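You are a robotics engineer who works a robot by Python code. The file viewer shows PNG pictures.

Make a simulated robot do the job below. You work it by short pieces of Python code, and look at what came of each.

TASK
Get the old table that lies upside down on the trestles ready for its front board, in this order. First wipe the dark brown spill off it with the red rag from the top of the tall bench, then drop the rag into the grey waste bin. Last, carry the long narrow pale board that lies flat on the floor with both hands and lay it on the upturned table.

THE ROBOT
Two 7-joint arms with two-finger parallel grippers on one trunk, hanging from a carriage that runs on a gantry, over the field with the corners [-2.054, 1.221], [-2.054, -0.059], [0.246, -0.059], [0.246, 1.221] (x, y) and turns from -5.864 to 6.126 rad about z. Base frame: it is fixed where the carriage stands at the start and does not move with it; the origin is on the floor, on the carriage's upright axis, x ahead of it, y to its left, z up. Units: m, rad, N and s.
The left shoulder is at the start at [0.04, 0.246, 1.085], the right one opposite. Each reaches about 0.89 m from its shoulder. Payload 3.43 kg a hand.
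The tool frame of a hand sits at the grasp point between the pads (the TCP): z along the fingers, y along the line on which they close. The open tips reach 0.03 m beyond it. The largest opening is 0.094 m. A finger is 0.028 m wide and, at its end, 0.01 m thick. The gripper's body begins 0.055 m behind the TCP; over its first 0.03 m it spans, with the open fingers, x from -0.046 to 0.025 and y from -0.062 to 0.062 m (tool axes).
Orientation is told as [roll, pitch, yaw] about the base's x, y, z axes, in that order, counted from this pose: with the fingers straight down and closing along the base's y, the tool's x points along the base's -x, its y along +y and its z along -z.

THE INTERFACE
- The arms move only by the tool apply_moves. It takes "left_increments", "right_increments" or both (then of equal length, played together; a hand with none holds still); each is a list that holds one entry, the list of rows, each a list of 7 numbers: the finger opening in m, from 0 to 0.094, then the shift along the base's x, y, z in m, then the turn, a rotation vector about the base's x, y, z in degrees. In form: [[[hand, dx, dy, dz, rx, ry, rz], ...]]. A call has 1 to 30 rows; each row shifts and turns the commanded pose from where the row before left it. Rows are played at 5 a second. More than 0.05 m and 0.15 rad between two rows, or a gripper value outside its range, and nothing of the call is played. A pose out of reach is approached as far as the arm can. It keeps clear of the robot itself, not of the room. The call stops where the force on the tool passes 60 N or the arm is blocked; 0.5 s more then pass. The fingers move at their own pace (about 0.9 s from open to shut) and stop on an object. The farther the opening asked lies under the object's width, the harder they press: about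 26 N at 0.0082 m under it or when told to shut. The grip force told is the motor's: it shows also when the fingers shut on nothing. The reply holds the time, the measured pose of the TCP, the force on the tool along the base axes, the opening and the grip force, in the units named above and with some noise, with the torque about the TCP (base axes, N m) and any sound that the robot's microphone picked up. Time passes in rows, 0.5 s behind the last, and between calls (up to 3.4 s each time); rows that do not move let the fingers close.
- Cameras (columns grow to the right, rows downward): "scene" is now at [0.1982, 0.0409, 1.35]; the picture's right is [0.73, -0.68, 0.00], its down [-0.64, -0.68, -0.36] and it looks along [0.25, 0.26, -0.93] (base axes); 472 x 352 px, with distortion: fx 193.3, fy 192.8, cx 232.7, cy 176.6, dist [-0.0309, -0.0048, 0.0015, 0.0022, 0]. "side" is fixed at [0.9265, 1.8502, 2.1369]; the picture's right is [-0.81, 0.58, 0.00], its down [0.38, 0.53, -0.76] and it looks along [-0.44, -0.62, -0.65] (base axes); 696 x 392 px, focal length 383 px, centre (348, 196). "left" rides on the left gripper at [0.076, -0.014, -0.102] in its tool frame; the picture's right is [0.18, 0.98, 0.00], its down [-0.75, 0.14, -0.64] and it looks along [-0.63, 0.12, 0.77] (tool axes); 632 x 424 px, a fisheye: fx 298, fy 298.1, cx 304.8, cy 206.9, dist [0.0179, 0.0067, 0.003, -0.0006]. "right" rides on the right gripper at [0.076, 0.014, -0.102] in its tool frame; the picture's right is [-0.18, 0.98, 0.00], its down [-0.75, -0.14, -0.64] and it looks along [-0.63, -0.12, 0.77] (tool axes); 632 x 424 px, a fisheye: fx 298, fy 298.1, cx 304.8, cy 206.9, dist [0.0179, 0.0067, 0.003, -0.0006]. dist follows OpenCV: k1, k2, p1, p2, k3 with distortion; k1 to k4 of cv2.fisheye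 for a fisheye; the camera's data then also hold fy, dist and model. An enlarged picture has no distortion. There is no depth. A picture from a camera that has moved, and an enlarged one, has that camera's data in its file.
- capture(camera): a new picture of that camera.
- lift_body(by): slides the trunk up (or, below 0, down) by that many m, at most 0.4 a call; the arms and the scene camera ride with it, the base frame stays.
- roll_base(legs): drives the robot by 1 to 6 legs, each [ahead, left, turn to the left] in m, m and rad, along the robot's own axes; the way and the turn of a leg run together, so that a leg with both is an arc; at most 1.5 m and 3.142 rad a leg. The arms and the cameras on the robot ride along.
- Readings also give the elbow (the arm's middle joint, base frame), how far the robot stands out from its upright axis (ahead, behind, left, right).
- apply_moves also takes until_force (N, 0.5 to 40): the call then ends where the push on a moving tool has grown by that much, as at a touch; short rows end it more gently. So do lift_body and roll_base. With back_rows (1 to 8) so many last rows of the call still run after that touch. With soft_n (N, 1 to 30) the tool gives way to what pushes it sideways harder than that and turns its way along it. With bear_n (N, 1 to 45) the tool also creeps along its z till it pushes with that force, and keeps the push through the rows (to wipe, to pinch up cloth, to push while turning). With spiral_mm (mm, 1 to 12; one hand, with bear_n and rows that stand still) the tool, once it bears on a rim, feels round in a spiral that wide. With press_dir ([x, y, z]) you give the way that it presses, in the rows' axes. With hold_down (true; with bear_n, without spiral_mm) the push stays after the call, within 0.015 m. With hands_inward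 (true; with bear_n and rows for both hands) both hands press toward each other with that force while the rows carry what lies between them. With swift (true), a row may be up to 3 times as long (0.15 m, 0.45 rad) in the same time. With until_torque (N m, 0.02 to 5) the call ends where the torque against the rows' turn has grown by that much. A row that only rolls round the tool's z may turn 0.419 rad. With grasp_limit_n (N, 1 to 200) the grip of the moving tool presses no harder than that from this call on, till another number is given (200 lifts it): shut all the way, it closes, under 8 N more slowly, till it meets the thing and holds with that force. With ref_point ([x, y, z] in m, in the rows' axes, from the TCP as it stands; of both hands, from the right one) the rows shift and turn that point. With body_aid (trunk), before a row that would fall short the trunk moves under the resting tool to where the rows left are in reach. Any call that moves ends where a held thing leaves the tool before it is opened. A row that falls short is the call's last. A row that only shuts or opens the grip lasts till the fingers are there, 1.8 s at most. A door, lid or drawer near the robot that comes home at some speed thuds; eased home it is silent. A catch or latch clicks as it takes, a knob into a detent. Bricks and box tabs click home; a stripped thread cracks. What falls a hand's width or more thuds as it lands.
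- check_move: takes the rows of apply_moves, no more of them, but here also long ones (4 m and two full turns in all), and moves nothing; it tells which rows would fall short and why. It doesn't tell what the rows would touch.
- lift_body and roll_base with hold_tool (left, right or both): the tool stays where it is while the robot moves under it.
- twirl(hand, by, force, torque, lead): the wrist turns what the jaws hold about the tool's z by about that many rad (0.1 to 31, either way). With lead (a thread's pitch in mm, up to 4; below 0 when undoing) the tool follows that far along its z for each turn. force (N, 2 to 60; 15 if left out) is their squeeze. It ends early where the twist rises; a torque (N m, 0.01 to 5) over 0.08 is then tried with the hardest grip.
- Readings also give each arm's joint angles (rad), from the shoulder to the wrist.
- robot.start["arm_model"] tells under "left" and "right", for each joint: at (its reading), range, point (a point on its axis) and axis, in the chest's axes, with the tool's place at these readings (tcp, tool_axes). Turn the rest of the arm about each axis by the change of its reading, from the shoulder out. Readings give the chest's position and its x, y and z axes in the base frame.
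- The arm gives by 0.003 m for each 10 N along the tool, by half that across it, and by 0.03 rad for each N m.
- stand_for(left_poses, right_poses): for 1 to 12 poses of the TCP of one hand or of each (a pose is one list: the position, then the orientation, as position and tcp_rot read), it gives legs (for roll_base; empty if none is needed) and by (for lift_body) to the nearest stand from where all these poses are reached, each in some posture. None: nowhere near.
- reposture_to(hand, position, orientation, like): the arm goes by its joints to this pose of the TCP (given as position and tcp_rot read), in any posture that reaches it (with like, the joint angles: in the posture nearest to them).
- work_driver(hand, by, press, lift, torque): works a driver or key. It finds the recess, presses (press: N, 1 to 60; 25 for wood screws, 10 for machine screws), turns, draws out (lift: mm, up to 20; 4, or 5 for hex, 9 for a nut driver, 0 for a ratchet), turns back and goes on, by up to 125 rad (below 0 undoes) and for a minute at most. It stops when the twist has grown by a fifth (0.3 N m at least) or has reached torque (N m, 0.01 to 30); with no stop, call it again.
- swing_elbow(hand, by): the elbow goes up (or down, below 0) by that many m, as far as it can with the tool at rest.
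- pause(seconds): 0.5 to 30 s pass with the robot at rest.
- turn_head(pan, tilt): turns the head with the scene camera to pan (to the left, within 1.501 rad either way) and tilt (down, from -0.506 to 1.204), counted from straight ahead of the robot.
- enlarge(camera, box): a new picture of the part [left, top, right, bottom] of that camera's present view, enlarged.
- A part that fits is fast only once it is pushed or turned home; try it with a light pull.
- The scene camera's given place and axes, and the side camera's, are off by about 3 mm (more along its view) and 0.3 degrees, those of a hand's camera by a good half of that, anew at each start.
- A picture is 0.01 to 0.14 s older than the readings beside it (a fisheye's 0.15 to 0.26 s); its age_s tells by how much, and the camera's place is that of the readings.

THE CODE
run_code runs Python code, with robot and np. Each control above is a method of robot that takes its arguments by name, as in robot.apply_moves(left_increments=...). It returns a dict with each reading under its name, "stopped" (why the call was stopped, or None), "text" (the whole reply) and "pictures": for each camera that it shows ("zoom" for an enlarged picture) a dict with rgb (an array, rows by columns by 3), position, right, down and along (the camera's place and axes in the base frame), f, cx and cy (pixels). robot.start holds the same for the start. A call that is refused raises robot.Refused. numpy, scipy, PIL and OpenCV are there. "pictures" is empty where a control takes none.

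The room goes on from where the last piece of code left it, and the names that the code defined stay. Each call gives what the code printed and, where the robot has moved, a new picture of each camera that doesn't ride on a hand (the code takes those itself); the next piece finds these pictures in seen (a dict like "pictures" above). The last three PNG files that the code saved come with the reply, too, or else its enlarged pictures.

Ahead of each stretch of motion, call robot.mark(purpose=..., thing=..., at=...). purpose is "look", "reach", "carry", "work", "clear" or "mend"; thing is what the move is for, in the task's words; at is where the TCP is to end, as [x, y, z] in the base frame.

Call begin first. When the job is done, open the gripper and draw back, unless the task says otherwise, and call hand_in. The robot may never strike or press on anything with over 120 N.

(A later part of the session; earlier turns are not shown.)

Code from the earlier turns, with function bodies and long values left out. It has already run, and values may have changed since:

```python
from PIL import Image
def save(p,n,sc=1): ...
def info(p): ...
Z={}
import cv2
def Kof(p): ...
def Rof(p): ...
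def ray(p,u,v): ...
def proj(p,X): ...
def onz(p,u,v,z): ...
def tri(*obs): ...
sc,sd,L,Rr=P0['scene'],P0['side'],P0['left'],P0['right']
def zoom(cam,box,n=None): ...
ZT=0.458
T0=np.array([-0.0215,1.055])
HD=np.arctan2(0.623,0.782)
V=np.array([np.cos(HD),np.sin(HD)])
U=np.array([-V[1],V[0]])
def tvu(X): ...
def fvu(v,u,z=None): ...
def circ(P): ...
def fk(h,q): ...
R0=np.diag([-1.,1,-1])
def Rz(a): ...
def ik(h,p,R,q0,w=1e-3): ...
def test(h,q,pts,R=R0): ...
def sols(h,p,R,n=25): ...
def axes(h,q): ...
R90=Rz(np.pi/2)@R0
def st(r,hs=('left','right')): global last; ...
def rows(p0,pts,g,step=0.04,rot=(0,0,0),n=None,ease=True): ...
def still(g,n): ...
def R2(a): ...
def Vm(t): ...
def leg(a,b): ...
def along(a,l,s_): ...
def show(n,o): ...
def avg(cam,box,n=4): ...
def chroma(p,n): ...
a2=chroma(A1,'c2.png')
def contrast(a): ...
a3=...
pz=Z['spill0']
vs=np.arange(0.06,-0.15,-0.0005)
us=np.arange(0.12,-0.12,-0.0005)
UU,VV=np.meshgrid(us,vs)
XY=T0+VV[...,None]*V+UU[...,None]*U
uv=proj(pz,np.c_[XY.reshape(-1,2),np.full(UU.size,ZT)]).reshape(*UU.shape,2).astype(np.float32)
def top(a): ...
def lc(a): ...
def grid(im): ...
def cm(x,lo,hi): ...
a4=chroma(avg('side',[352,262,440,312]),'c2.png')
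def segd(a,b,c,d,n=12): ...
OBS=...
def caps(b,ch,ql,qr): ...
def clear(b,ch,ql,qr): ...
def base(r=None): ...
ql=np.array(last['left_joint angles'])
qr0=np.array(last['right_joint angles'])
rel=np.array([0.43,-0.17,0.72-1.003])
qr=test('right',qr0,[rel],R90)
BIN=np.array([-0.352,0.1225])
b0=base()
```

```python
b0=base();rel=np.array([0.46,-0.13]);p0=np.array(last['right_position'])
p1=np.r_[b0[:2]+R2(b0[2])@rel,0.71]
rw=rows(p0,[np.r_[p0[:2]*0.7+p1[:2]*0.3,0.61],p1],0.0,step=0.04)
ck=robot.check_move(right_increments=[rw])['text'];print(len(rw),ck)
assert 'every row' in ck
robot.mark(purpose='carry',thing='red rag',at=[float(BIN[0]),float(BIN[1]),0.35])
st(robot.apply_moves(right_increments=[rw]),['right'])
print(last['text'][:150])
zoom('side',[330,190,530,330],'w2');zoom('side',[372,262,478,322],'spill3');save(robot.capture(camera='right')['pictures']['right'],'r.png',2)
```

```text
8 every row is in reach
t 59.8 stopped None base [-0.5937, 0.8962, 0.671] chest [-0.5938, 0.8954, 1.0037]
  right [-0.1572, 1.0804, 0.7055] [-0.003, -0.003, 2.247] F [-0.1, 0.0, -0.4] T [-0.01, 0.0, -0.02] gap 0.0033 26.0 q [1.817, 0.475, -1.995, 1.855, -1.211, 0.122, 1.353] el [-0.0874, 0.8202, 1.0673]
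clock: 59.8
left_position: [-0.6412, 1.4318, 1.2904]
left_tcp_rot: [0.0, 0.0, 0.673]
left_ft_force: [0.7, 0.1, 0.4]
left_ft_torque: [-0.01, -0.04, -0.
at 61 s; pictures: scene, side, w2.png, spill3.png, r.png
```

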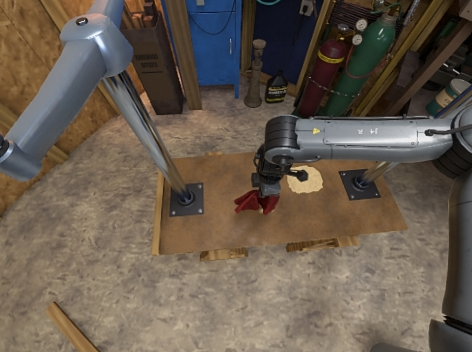

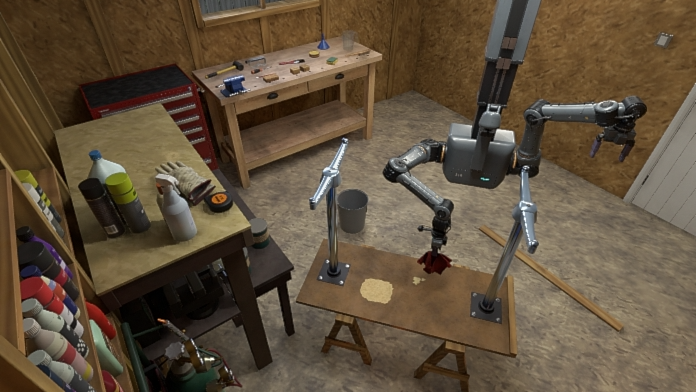

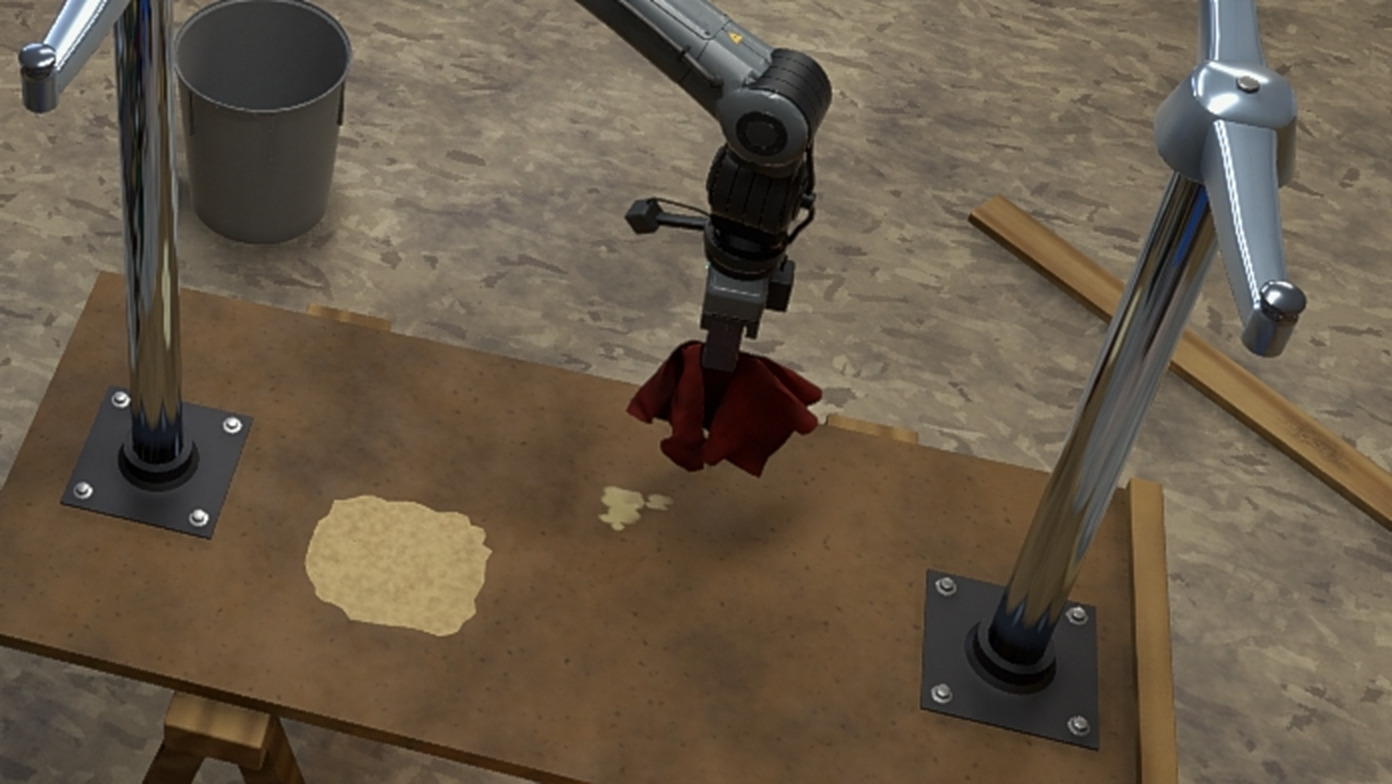

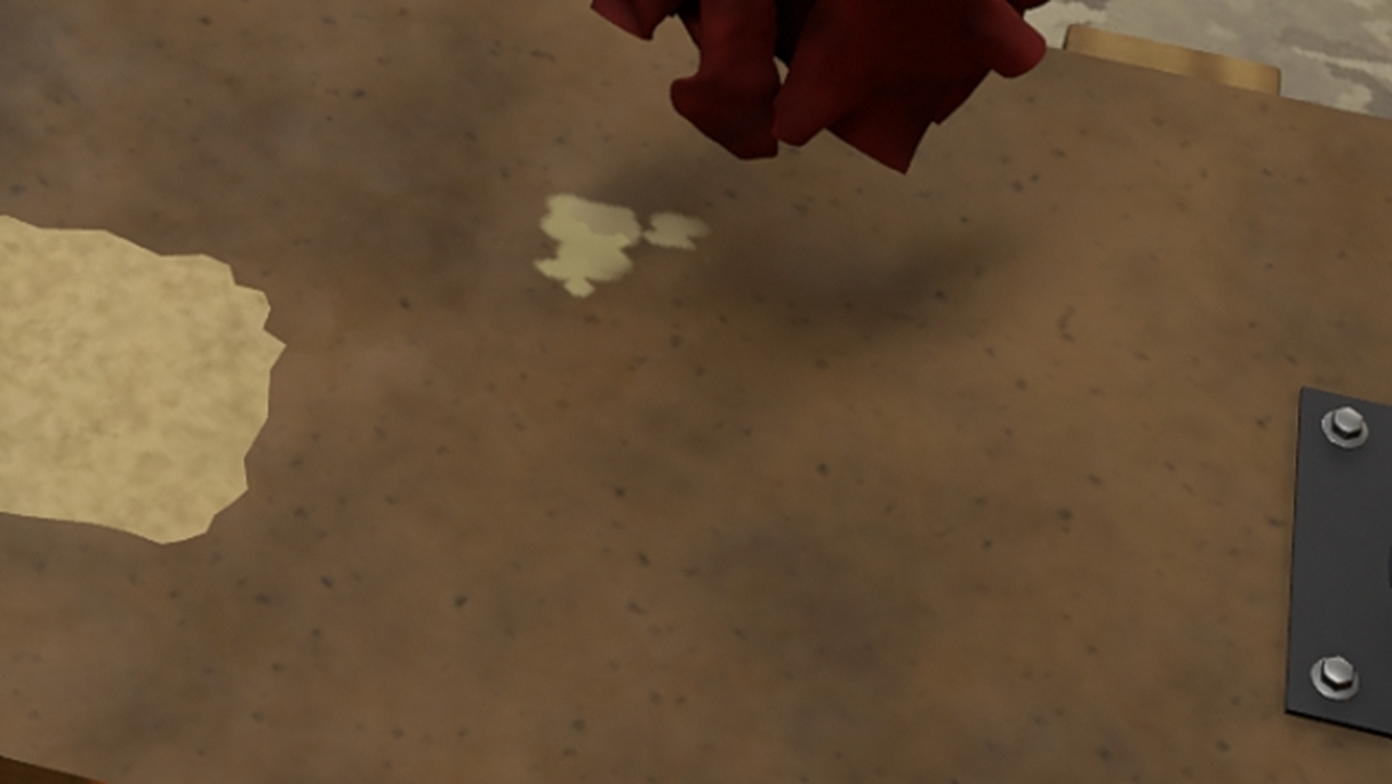

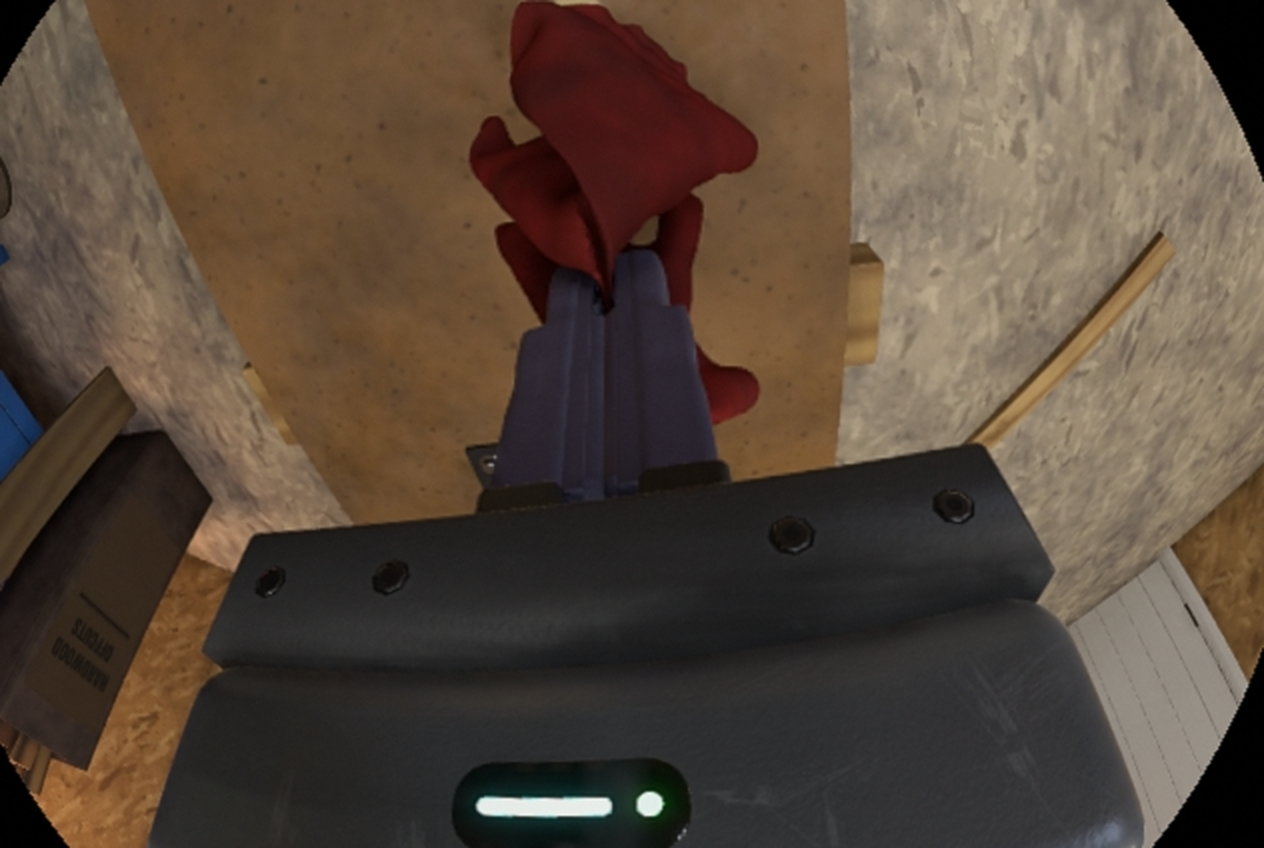

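```python
b0=base();ql=np.array(last['left_joint angles']);qr=np.array(last['right_joint angles'])
b1=np.r_[BIN-np.array([0.42,-0.18]),0.0];l=leg(b0,b1)
c_=min(clear(along(b0,l,s_),1.003,ql,qr) for s_ in np.linspace(0,1,30));print(b1,l,c_)
assert c_[0]>0.05
st(robot.roll_base(legs=[l]),['right'])
S3=robot.capture(camera='scene')['pictures']['scene'];print(proj(S3,[[*BIN,0.26]]))
u_,v_=proj(S3,[[*BIN,0.26]])[0]
zoom('scene',[u_-60,v_-50,u_+60,v_+40],'bin2');save(robot.capture(camera='right')['pictures']['right'],'r.png',2)
```

```text
[-0.772   0.3025  0.    ] [-0.37081911508482973, -0.5104513390239126, -0.6725857058292388] (0.064, 'right_up', 'foot1')
t 67.2 stopped None base [-0.7734, 0.2993, 0.004] chest [-0.7741, 0.2993, 1.0048]
  right [-0.3157, 0.1726, 0.7055] [-0.004, -0.003, 1.578] F [-0.3, 0.3, 0.0] T [-0.01, 0.02, 0.04] gap 0.0033 25.9 q [1.815, 0.475, -1.993, 1.855, -1.213, 0.122, 1.351] el [-0.4239, -0.0771, 1.0691]
[[261.5267 228.6607]]
at 68 s; pictures: scene, side, bin2.png, r.png
```

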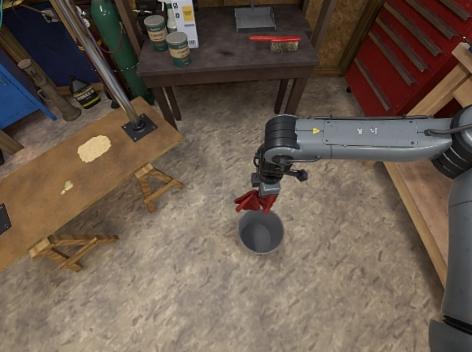

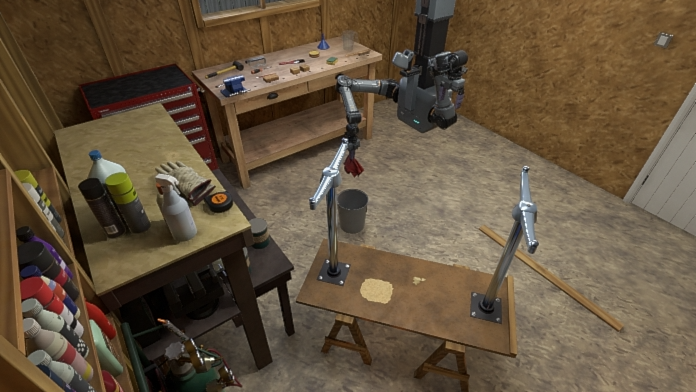

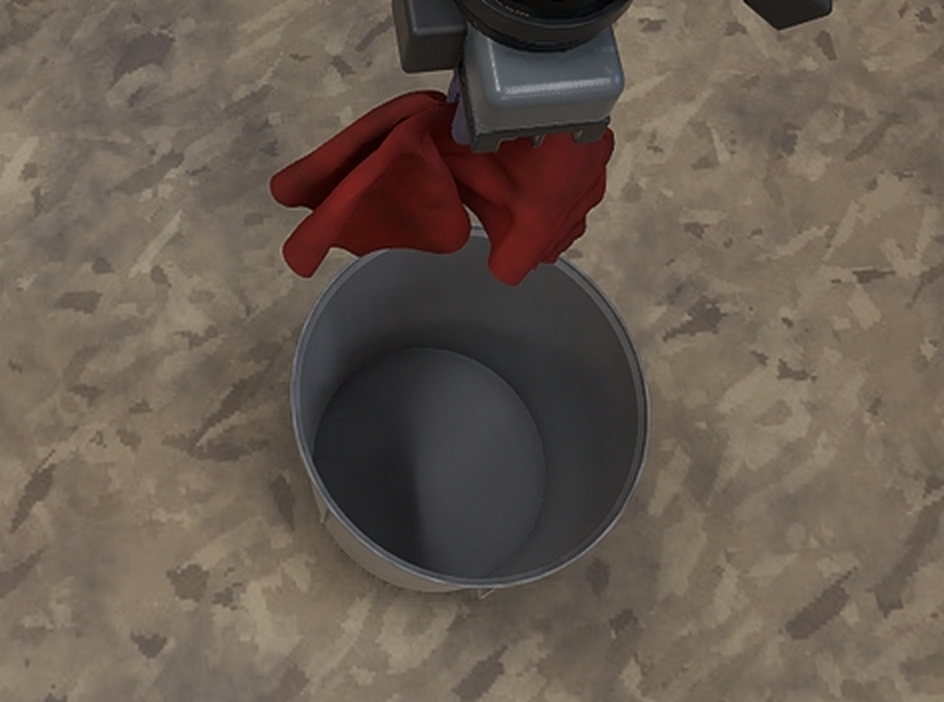

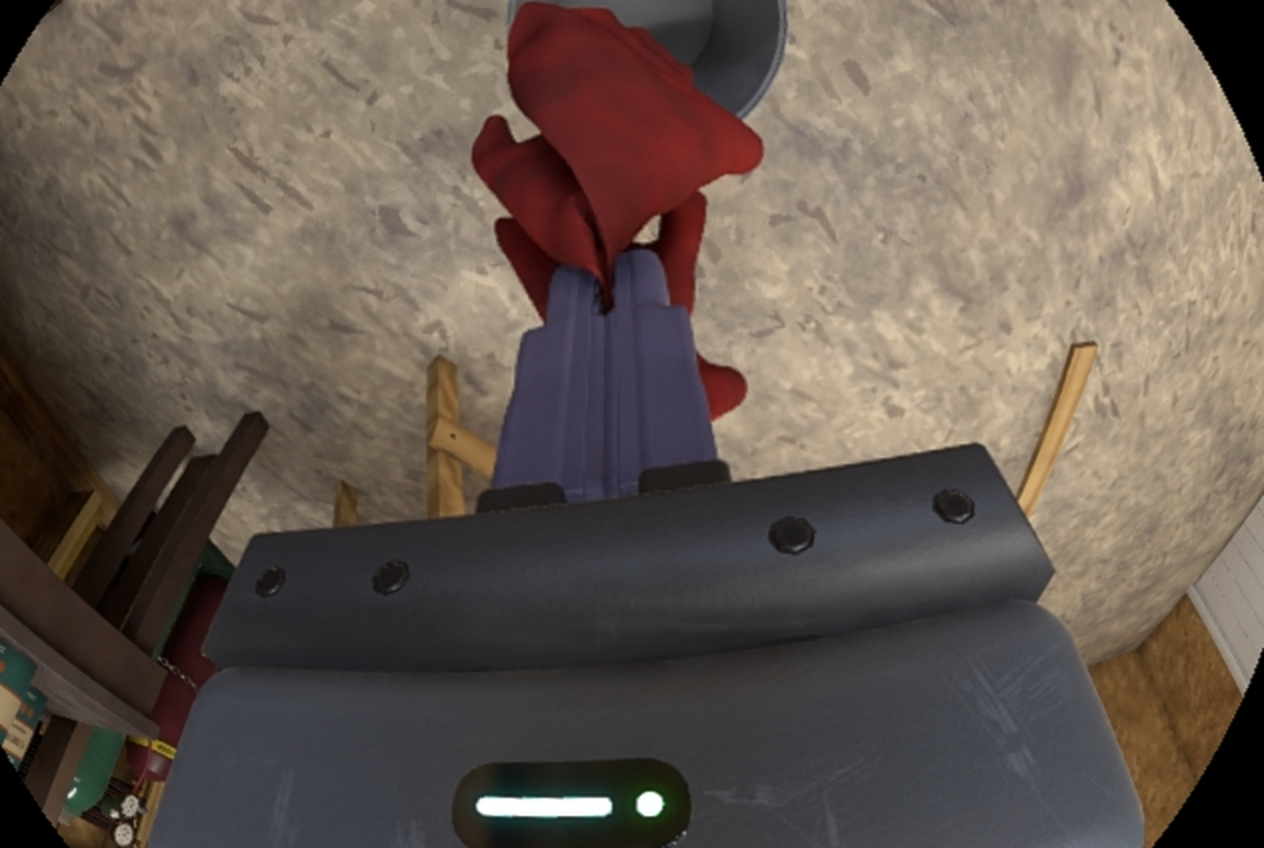

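```python
b2=Z['bin2']
rim=[(291,390),(310,310),(350,265),(580,270),(630,335),(651,415),(628,505),(560,568),(480,590),(390,568),(320,495)]
cb,e=circ(np.array([onz(b2,u/2,v/2,0.26) for u,v in rim]));print(cb,e)
p0=np.array(last['right_position'])
E=np.array([onz(b2,u/2,v/2,0.60)-p0 for u,v in [(270,188),(290,272),(515,285),(585,230),(612,140)]]);print(E)
off=(E.max(0)+E.min(0))[:2]/2;print(off)
tgt=np.r_[(cb[:2]+BIN)/2-np.clip(off,-0.02,0.02),0.335]
rw=rows(p0,[np.r_[tgt[:2],0.47],tgt],0.0,step=0.042)
ck=robot.check_move(right_increments=[rw])['text'];print(tgt,len(rw),ck)
assert 'every row' in ck and np.linalg.norm(cb[:2]-BIN)<0.02
robot.mark(purpose='carry',thing='red rag',at=[float(x) for x in tgt])
st(robot.apply_moves(right_increments=[rw]),['right'])
zoom('side',[290,165,420,238],'bin3');zoom('scene',[u_-60,v_-50,u_+60,v_+40],'bin4');save(robot.capture(camera='right')['pictures']['right'],'r.png',2)
```

```text
[-0.3554  0.1265  0.1205] 0.0017016287946005487
[[ 0.0017  0.0879 -0.1055]
 [-0.04    0.083  -0.1055]
 [-0.0564 -0.0199 -0.1055]
 [-0.0336 -0.0574 -0.1055]
 [ 0.0096 -0.0795 -0.1055]]
[-0.0234  0.0042]
[-0.3337  0.1203  0.335 ] 12 every row is in reach
t 72.8 stopped None base [-0.7737, 0.299, 0.004] chest [-0.7714, 0.2979, 1.0049]
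  right [-0.3348, 0.1194, 0.336] [-0.004, -0.003, 1.58] F [-0.6, 0.8, -0.5] T [0.0, -0.02, 0.01] gap 0.0033 26.2 q [1.037, 0.293, -2.143, 1.033, -0.7, -0.119, 0.838] el [-0.4533, -0.0189, 0.8208]
at 74 s; pictures: scene, side, bin3.png, bin4.png, r.png
```

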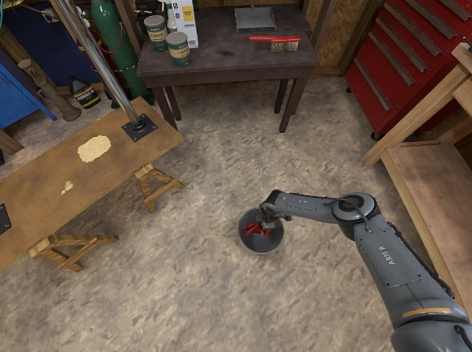

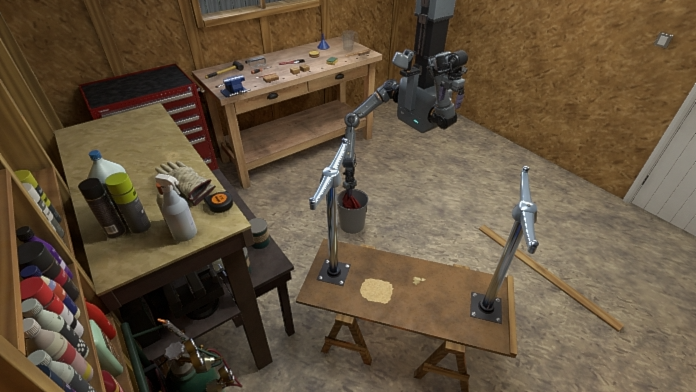

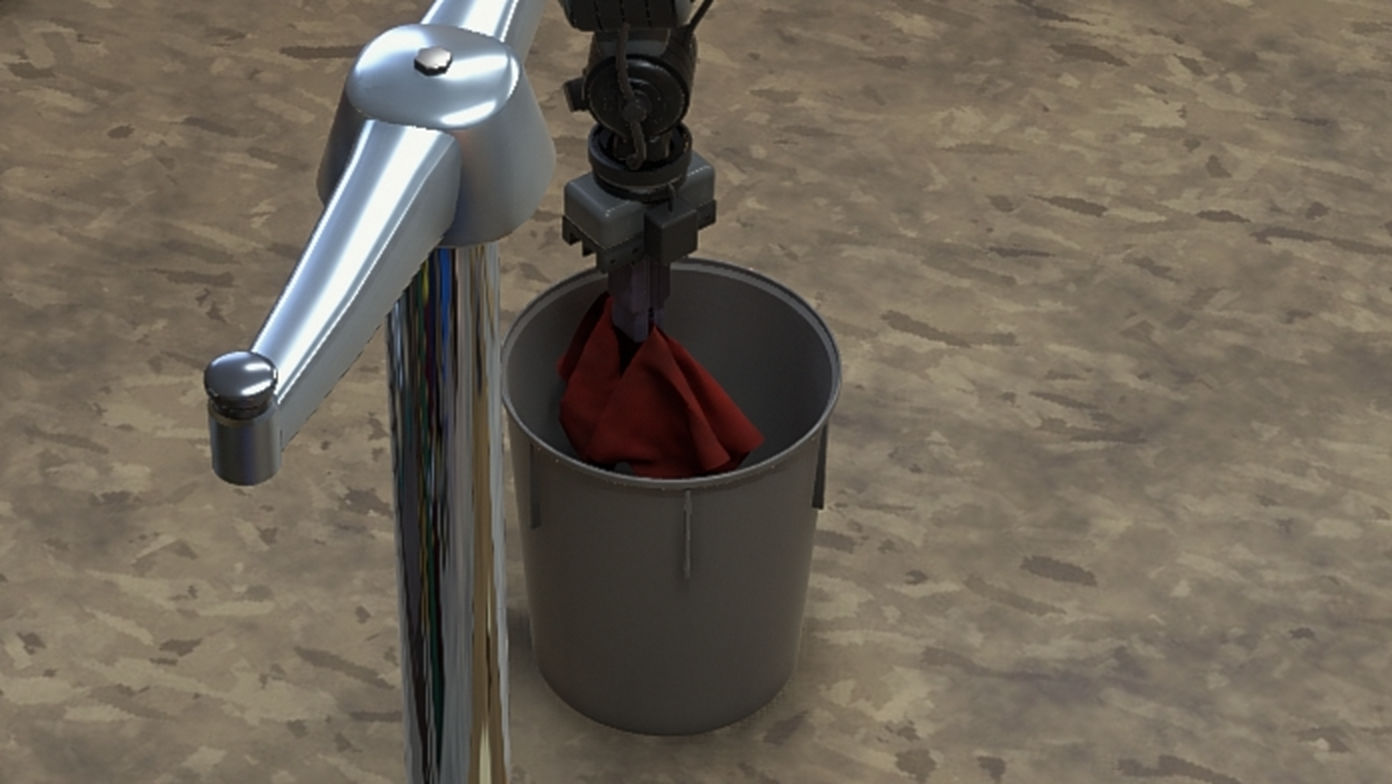

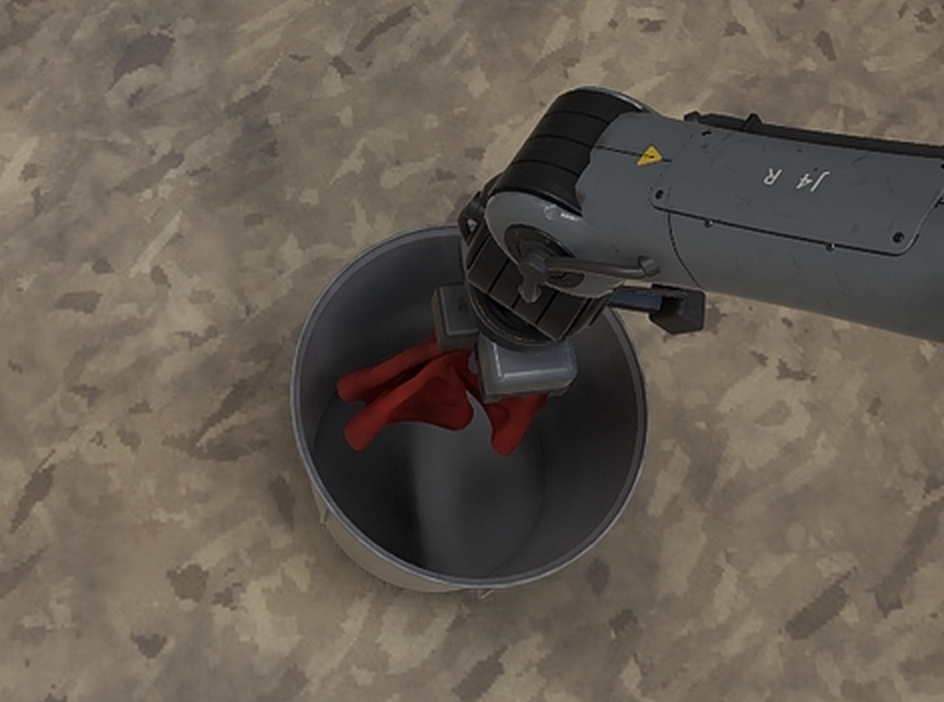

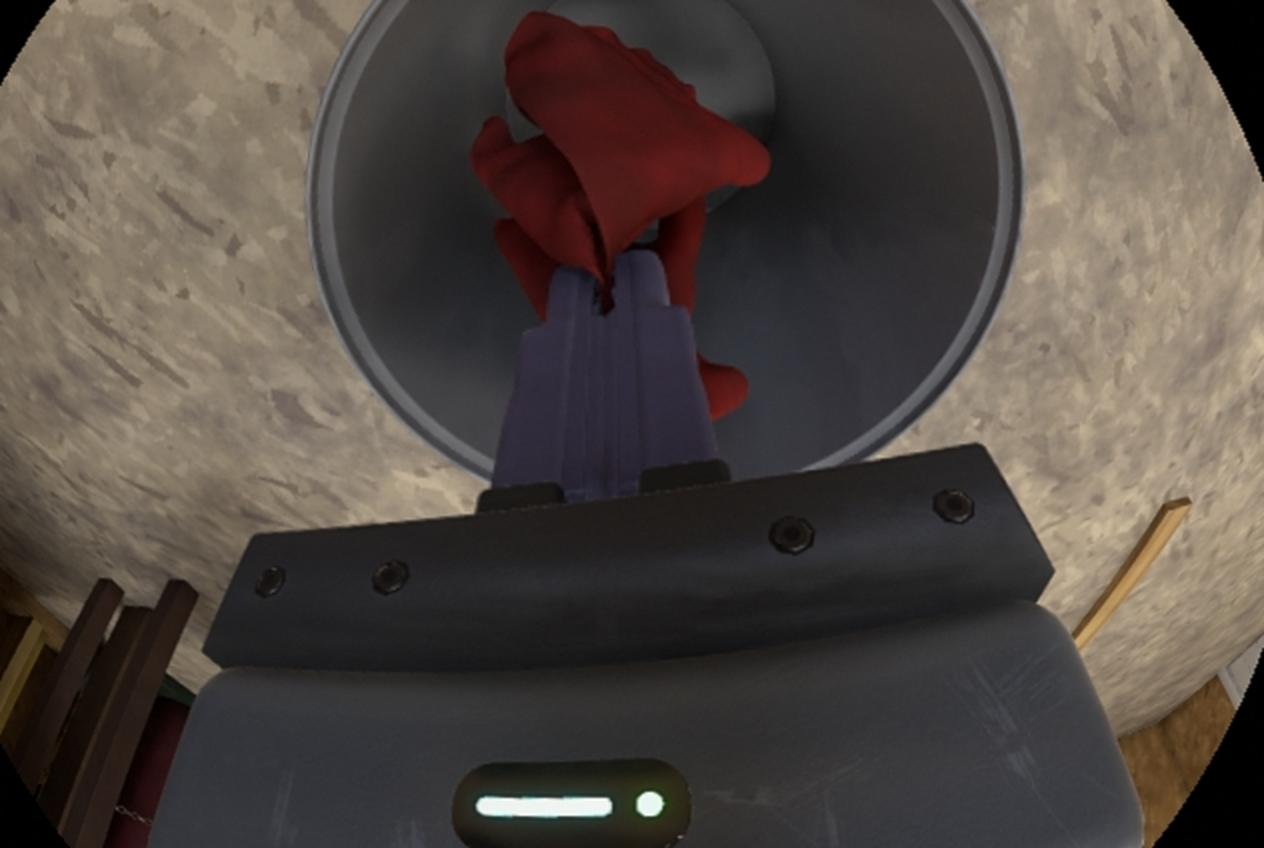

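```python
p0=np.array(last['right_position']);p1=p0+[-0.02,0,0.10]
robot.mark(purpose='clear',thing='red rag',at=[float(x) for x in p1])
r=st(robot.apply_moves(right_increments=[still(0.094,1)+rows(p0,[p1],0.094,step=0.035)]),['right'])
print([l for l in r['text'].split('\n') if 'sound' in l or 'heard' in l])
zoom('side',[290,165,420,238],'bin3');zoom('scene',[u_-60,v_-50,u_+60,v_+40],'bin4');save(robot.capture(camera='right')['pictures']['right'],'r.png',2)
```

```text
t 77.3 stopped None base [-0.7737, 0.299, 0.004] chest [-0.7733, 0.2995, 1.0029]
  right [-0.3544, 0.1197, 0.4349] [-0.006, -0.003, 1.58] F [-0.6, 0.4, 0.2] T [0.01, 0.01, -0.06] gap 0.0937 0.0 q [1.239, 0.487, -2.098, 1.503, -0.864, -0.251, 0.998] el [-0.4366, -0.0812, 0.8865]
[]
at 77 s; pictures: scene, side, bin3.png, bin4.png, r.png
```

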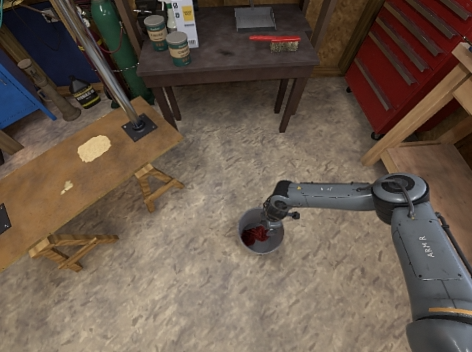

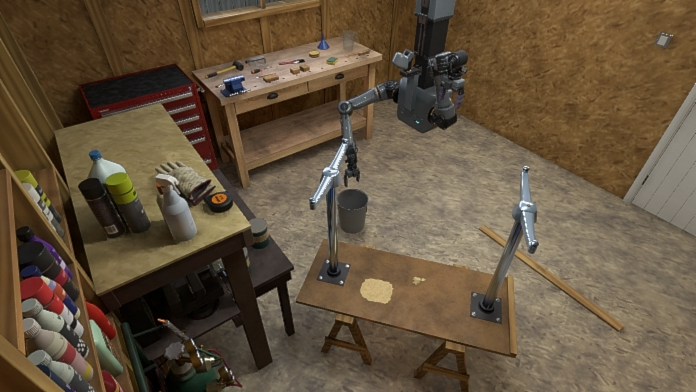

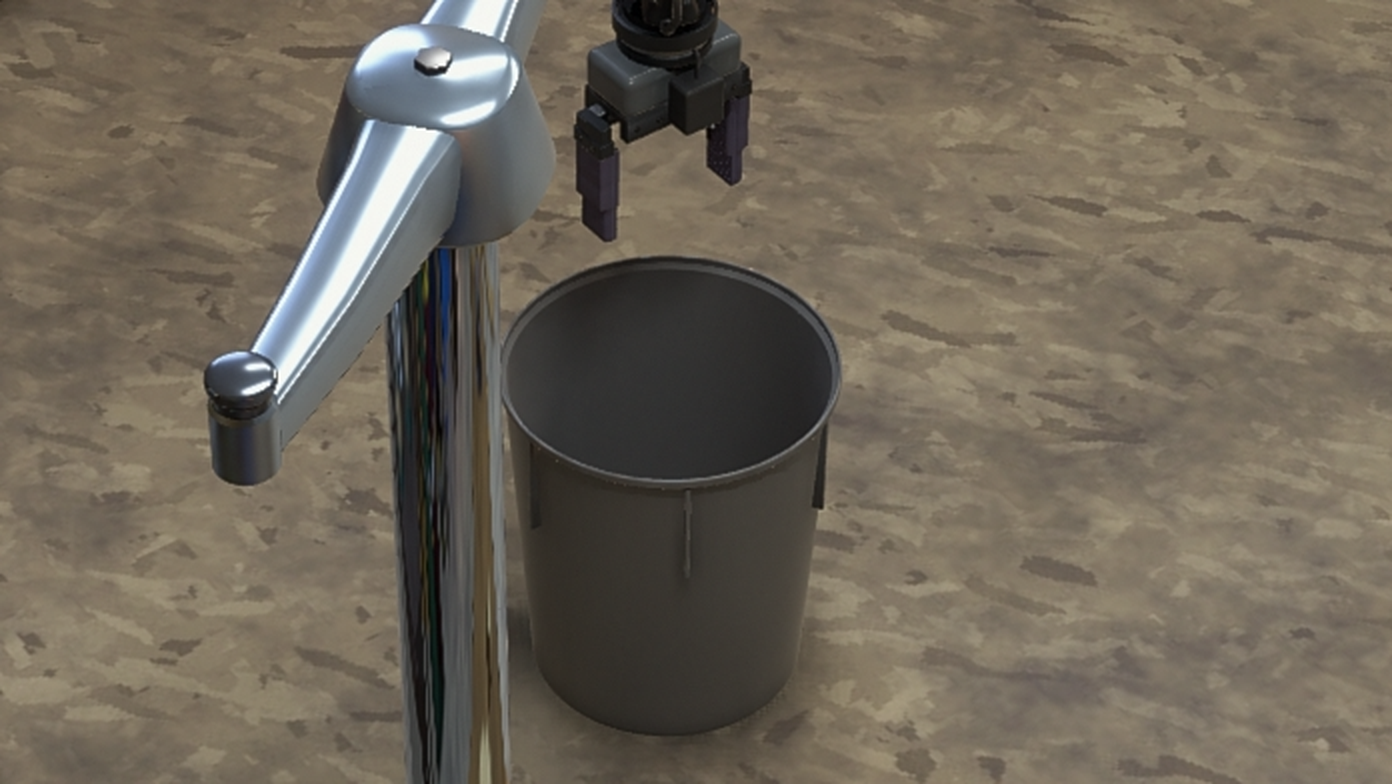

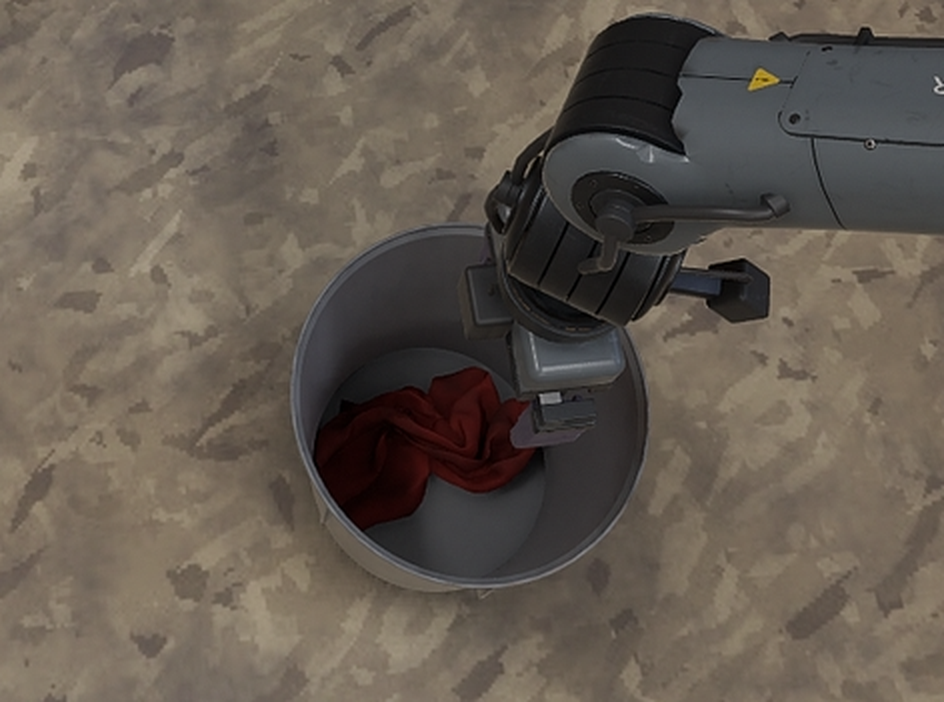

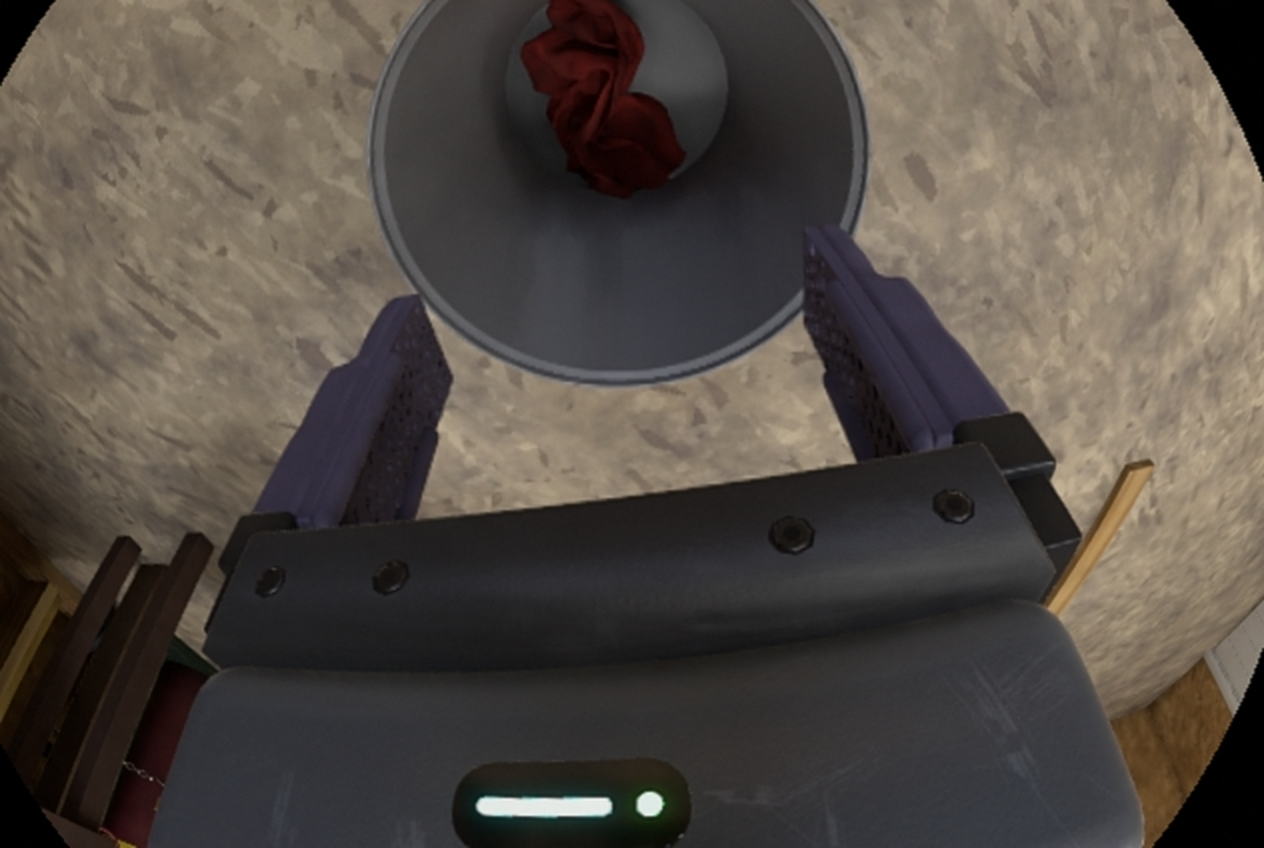

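```python
RL=Rz(-np.pi/2)@R0
ql0=np.array(last['left_joint angles']);qr0=np.array(last['right_joint angles'])
mir=np.array([1,1,-1,1,-1,1,-1.])
print('mirror check',fk('left',qr0*mir)[0],fk('left',qr0)[0],fk('left',qr0)[2][3],fk('right',qr0)[0])
show('low table corner',tri((sc,524/3,303/3),(sd,587/2,533/2),(L,769/2,186/2)))
for name,seed in (('B',qr0),('Blow',np.array([0.8,0.57,-1.3,1.36,-1.2,-0.56,0.6])),('A',np.array([0.05,0.0,0,1.35,0,-1.4,-1.57]))):
  for x,z in ((0.42,-0.6),(0.45,-0.64)):
    qr,e=ik('right',np.array([x,-0.22,z]),R90,seed);ql,e2=ik('left',np.array([x,0.22,z]),RL,seed)
    b=np.r_[fvu(-0.155-x,-0.04),HD]
    print(name,x,z,qr.round(2),ql.round(2),round(e+e2,4),fk('right',qr)[2][3].round(2),clear(b,0.56-z,ql,qr),clear(b,0.60-z,ql,qr))
```

```text
mirror check [ 0.1412  0.7324 -0.4716] [ 0.4181  0.1793 -0.567 ] [ 0.3299  0.3809 -0.1164] [ 0.4182 -0.1791 -0.567 ]
low table corner [0.4429 0.7117 0.6411] [ 0.1493 -0.5579] [0.0055 0.0012 0.005 ]
B 0.42 -0.6 [ 1.16  0.54 -2.08  1.4  -0.81 -0.24  0.86] [ 1.16  0.54 -2.08  1.4  -0.81 -0.24  0.86] 0.0 [ 0.31 -0.4  -0.14] (0.015, 'right_up', 'foot1') (-0.018, 'right_up', 'foot1')
B 0.45 -0.64 [ 1.09  0.42 -2.09  1.13 -0.75 -0.13  0.78] [ 1.09  0.42 -2.09  1.13 -0.75 -0.13  0.78] 0.0 [ 0.32 -0.36 -0.16] (0.012, 'right_up', 'foot1') (-0.021, 'right_up', 'foot1')
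Blow 0.42 -0.6 [ 0.74  0.61 -1.35  1.34 -1.08 -0.56  0.51] [ 0.74  0.61 -1.35  1.34 -1.08 -0.56  0.51] 0.0 [ 0.24 -0.42 -0.21] (0.068, 'right_fore', 'leg1') (0.068, 'right_fore', 'leg1')
Blow 0.45 -0.64 [ 0.75  0.49 -1.38  1.06 -0.98 -0.48  0.35] [ 0.75  0.49 -1.38  1.06 -0.98 -0.48  0.35] 0.0 [ 0.26 -0.38 -0.23] (0.075, 'right_fore', 'leg1') (0.065, 'right_up', 'foot1')
A 0.42 -0.6 [-0.02  0.   -0.07  1.48 -0.02 -1.46 -1.48] [-0.02  0.   -0.07  1.48 -0.02 -1.46 -1.48] 0.0 [ 0.07 -0.25 -0.34] (0.102, 'right_hand', 'leg1') (0.102, 'right_hand', 'leg1')
A 0.45 -0.64 [ 0.11 -0.   -0.07  1.22 -0.03 -1.33 -1.48] [ 0.11 -0.   -0.07  1.22 -0.03 -1.33 -1.48] 0.0 [ 0.11 -0.24 -0.33] (0.102, 'right_hand', 'leg1') (0.102, 'right_hand', 'leg1')
at 77 s; pictures: none, as the robot has not moved
```

```python
qA=np.array([0.05,0.0,0,1.35,0,-1.4,-1.57])
qrA,_=ik('right',np.array([0.42,-0.17,-0.62]),R90,qA);qlA,_=ik('left',np.array([0.42,0.30,-0.62]),RL,qA);print(qrA,qlA)
for h,a,b in (('right',qr0,qrA),('left',ql0,qlA)):
    for t in np.linspace(0,1,7):
        p,R,pts=fk(h,a+(b-a)*t);print(h,p.round(2),R[:,2].round(2),pts[3].round(2))
b0=base();b1=np.array([-1.554,1.212,0.0]);l=leg(b0,b1)
c_=min(clear(along(b0,l,s_),1.003,ql0,qr0) for s_ in np.linspace(0,1,30));print(l,c_)
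assert c_[0]>0.1
robot.mark(purpose='reach',thing='long narrow pale board',at=[-1.134,1.05,0.034])
st(robot.roll_base(legs=[l]))
S4=robot.capture(camera='scene')['pictures']['scene'];save(S4,'sc.png',3)
for n,y in (('bL',1.813),('bR',0.748)):
    u_,v_=proj(S4,[[-1.134,y,0.02]])[0];zoom('scene',[u_-36,v_-27,u_+36,v_+27],n)
```

```text
[ 0.0151 -0.0087 -0.1981  1.3849  0.0325 -1.4013 -1.4047] [ 0.0035  0.0212  0.1423  1.3958 -0.1217 -1.4011 -1.593 ]
right [ 0.42 -0.18 -0.57] [ 0.  0. -1.] [ 0.33 -0.38 -0.12]
right [ 0.45 -0.03 -0.55] [ 0.19  0.27 -0.94] [ 0.31 -0.35 -0.17]
right [ 0.48  0.06 -0.5 ] [ 0.37  0.41 -0.83] [ 0.29 -0.32 -0.22]
right [ 0.53  0.08 -0.47] [ 0.51  0.38 -0.77] [ 0.25 -0.3  -0.26]
right [ 0.55  0.02 -0.48] [ 0.53  0.22 -0.82] [ 0.2  -0.28 -0.3 ]
right [ 0.52 -0.07 -0.54] [ 0.36  0.06 -0.93] [ 0.14 -0.26 -0.33]
right [ 0.42 -0.17 -0.62] [ 0.  0. -1.] [ 0.08 -0.24 -0.34]
left [0.3  0.45 0.29] [ 0.  0. -1.] [0.12 0.19 0.33]
left [0.31 0.61 0.24] [-0.52  0.52 -0.68] [0.26 0.21 0.26]
left [0.36 0.68 0.28] [-0.61  0.78  0.14] [0.35 0.23 0.13]
left [0.54 0.65 0.27] [0.03 0.69 0.72] [ 0.38  0.24 -0.02]
left [0.73 0.55 0.05] [0.83 0.38 0.41] [ 0.33  0.25 -0.17]
left [ 0.71  0.41 -0.32] [ 0.86  0.08 -0.5 ] [ 0.23  0.25 -0.29]
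left [ 0.42  0.3  -0.62] [-0.  0. -1.] [ 0.07  0.26 -0.34]
[-0.780015479132244, 0.9130853534673578, -0.0014999988750015187] (0.274, 'left_hand', 'foot2')
t 83.5 stopped None base [-1.5562, 1.2087, 0.002] chest [-1.5533, 1.2105, 1.0028]
  left [-1.2567, 1.6587, 1.2916] [-0.001, 0.001, -0.002] F [0.0, 0.2, 0.3] T [-0.01, 0.03, 0.02] gap 0.094 0.1 q [2.95, -0.236, 2.183, 1.311, -0.733, 2.016, 1.513] el [-1.4319, 1.4012, 1.3283]
  right [-1.1354, 1.0292, 0.4359] [-0.004, -0.001, 1.577] F [0.0, 0.2, 0.4] T [0.01, -0.01, 0.02] gap 0.0937 0.1 q [1.239, 0.487, -2.098, 1.503, -0.864, -0.25, 0.997] el [-1.2251, 0.8283, 0.8875]
at 83 s; pictures: scene, side, sc.png, bL.png, bR.png
```

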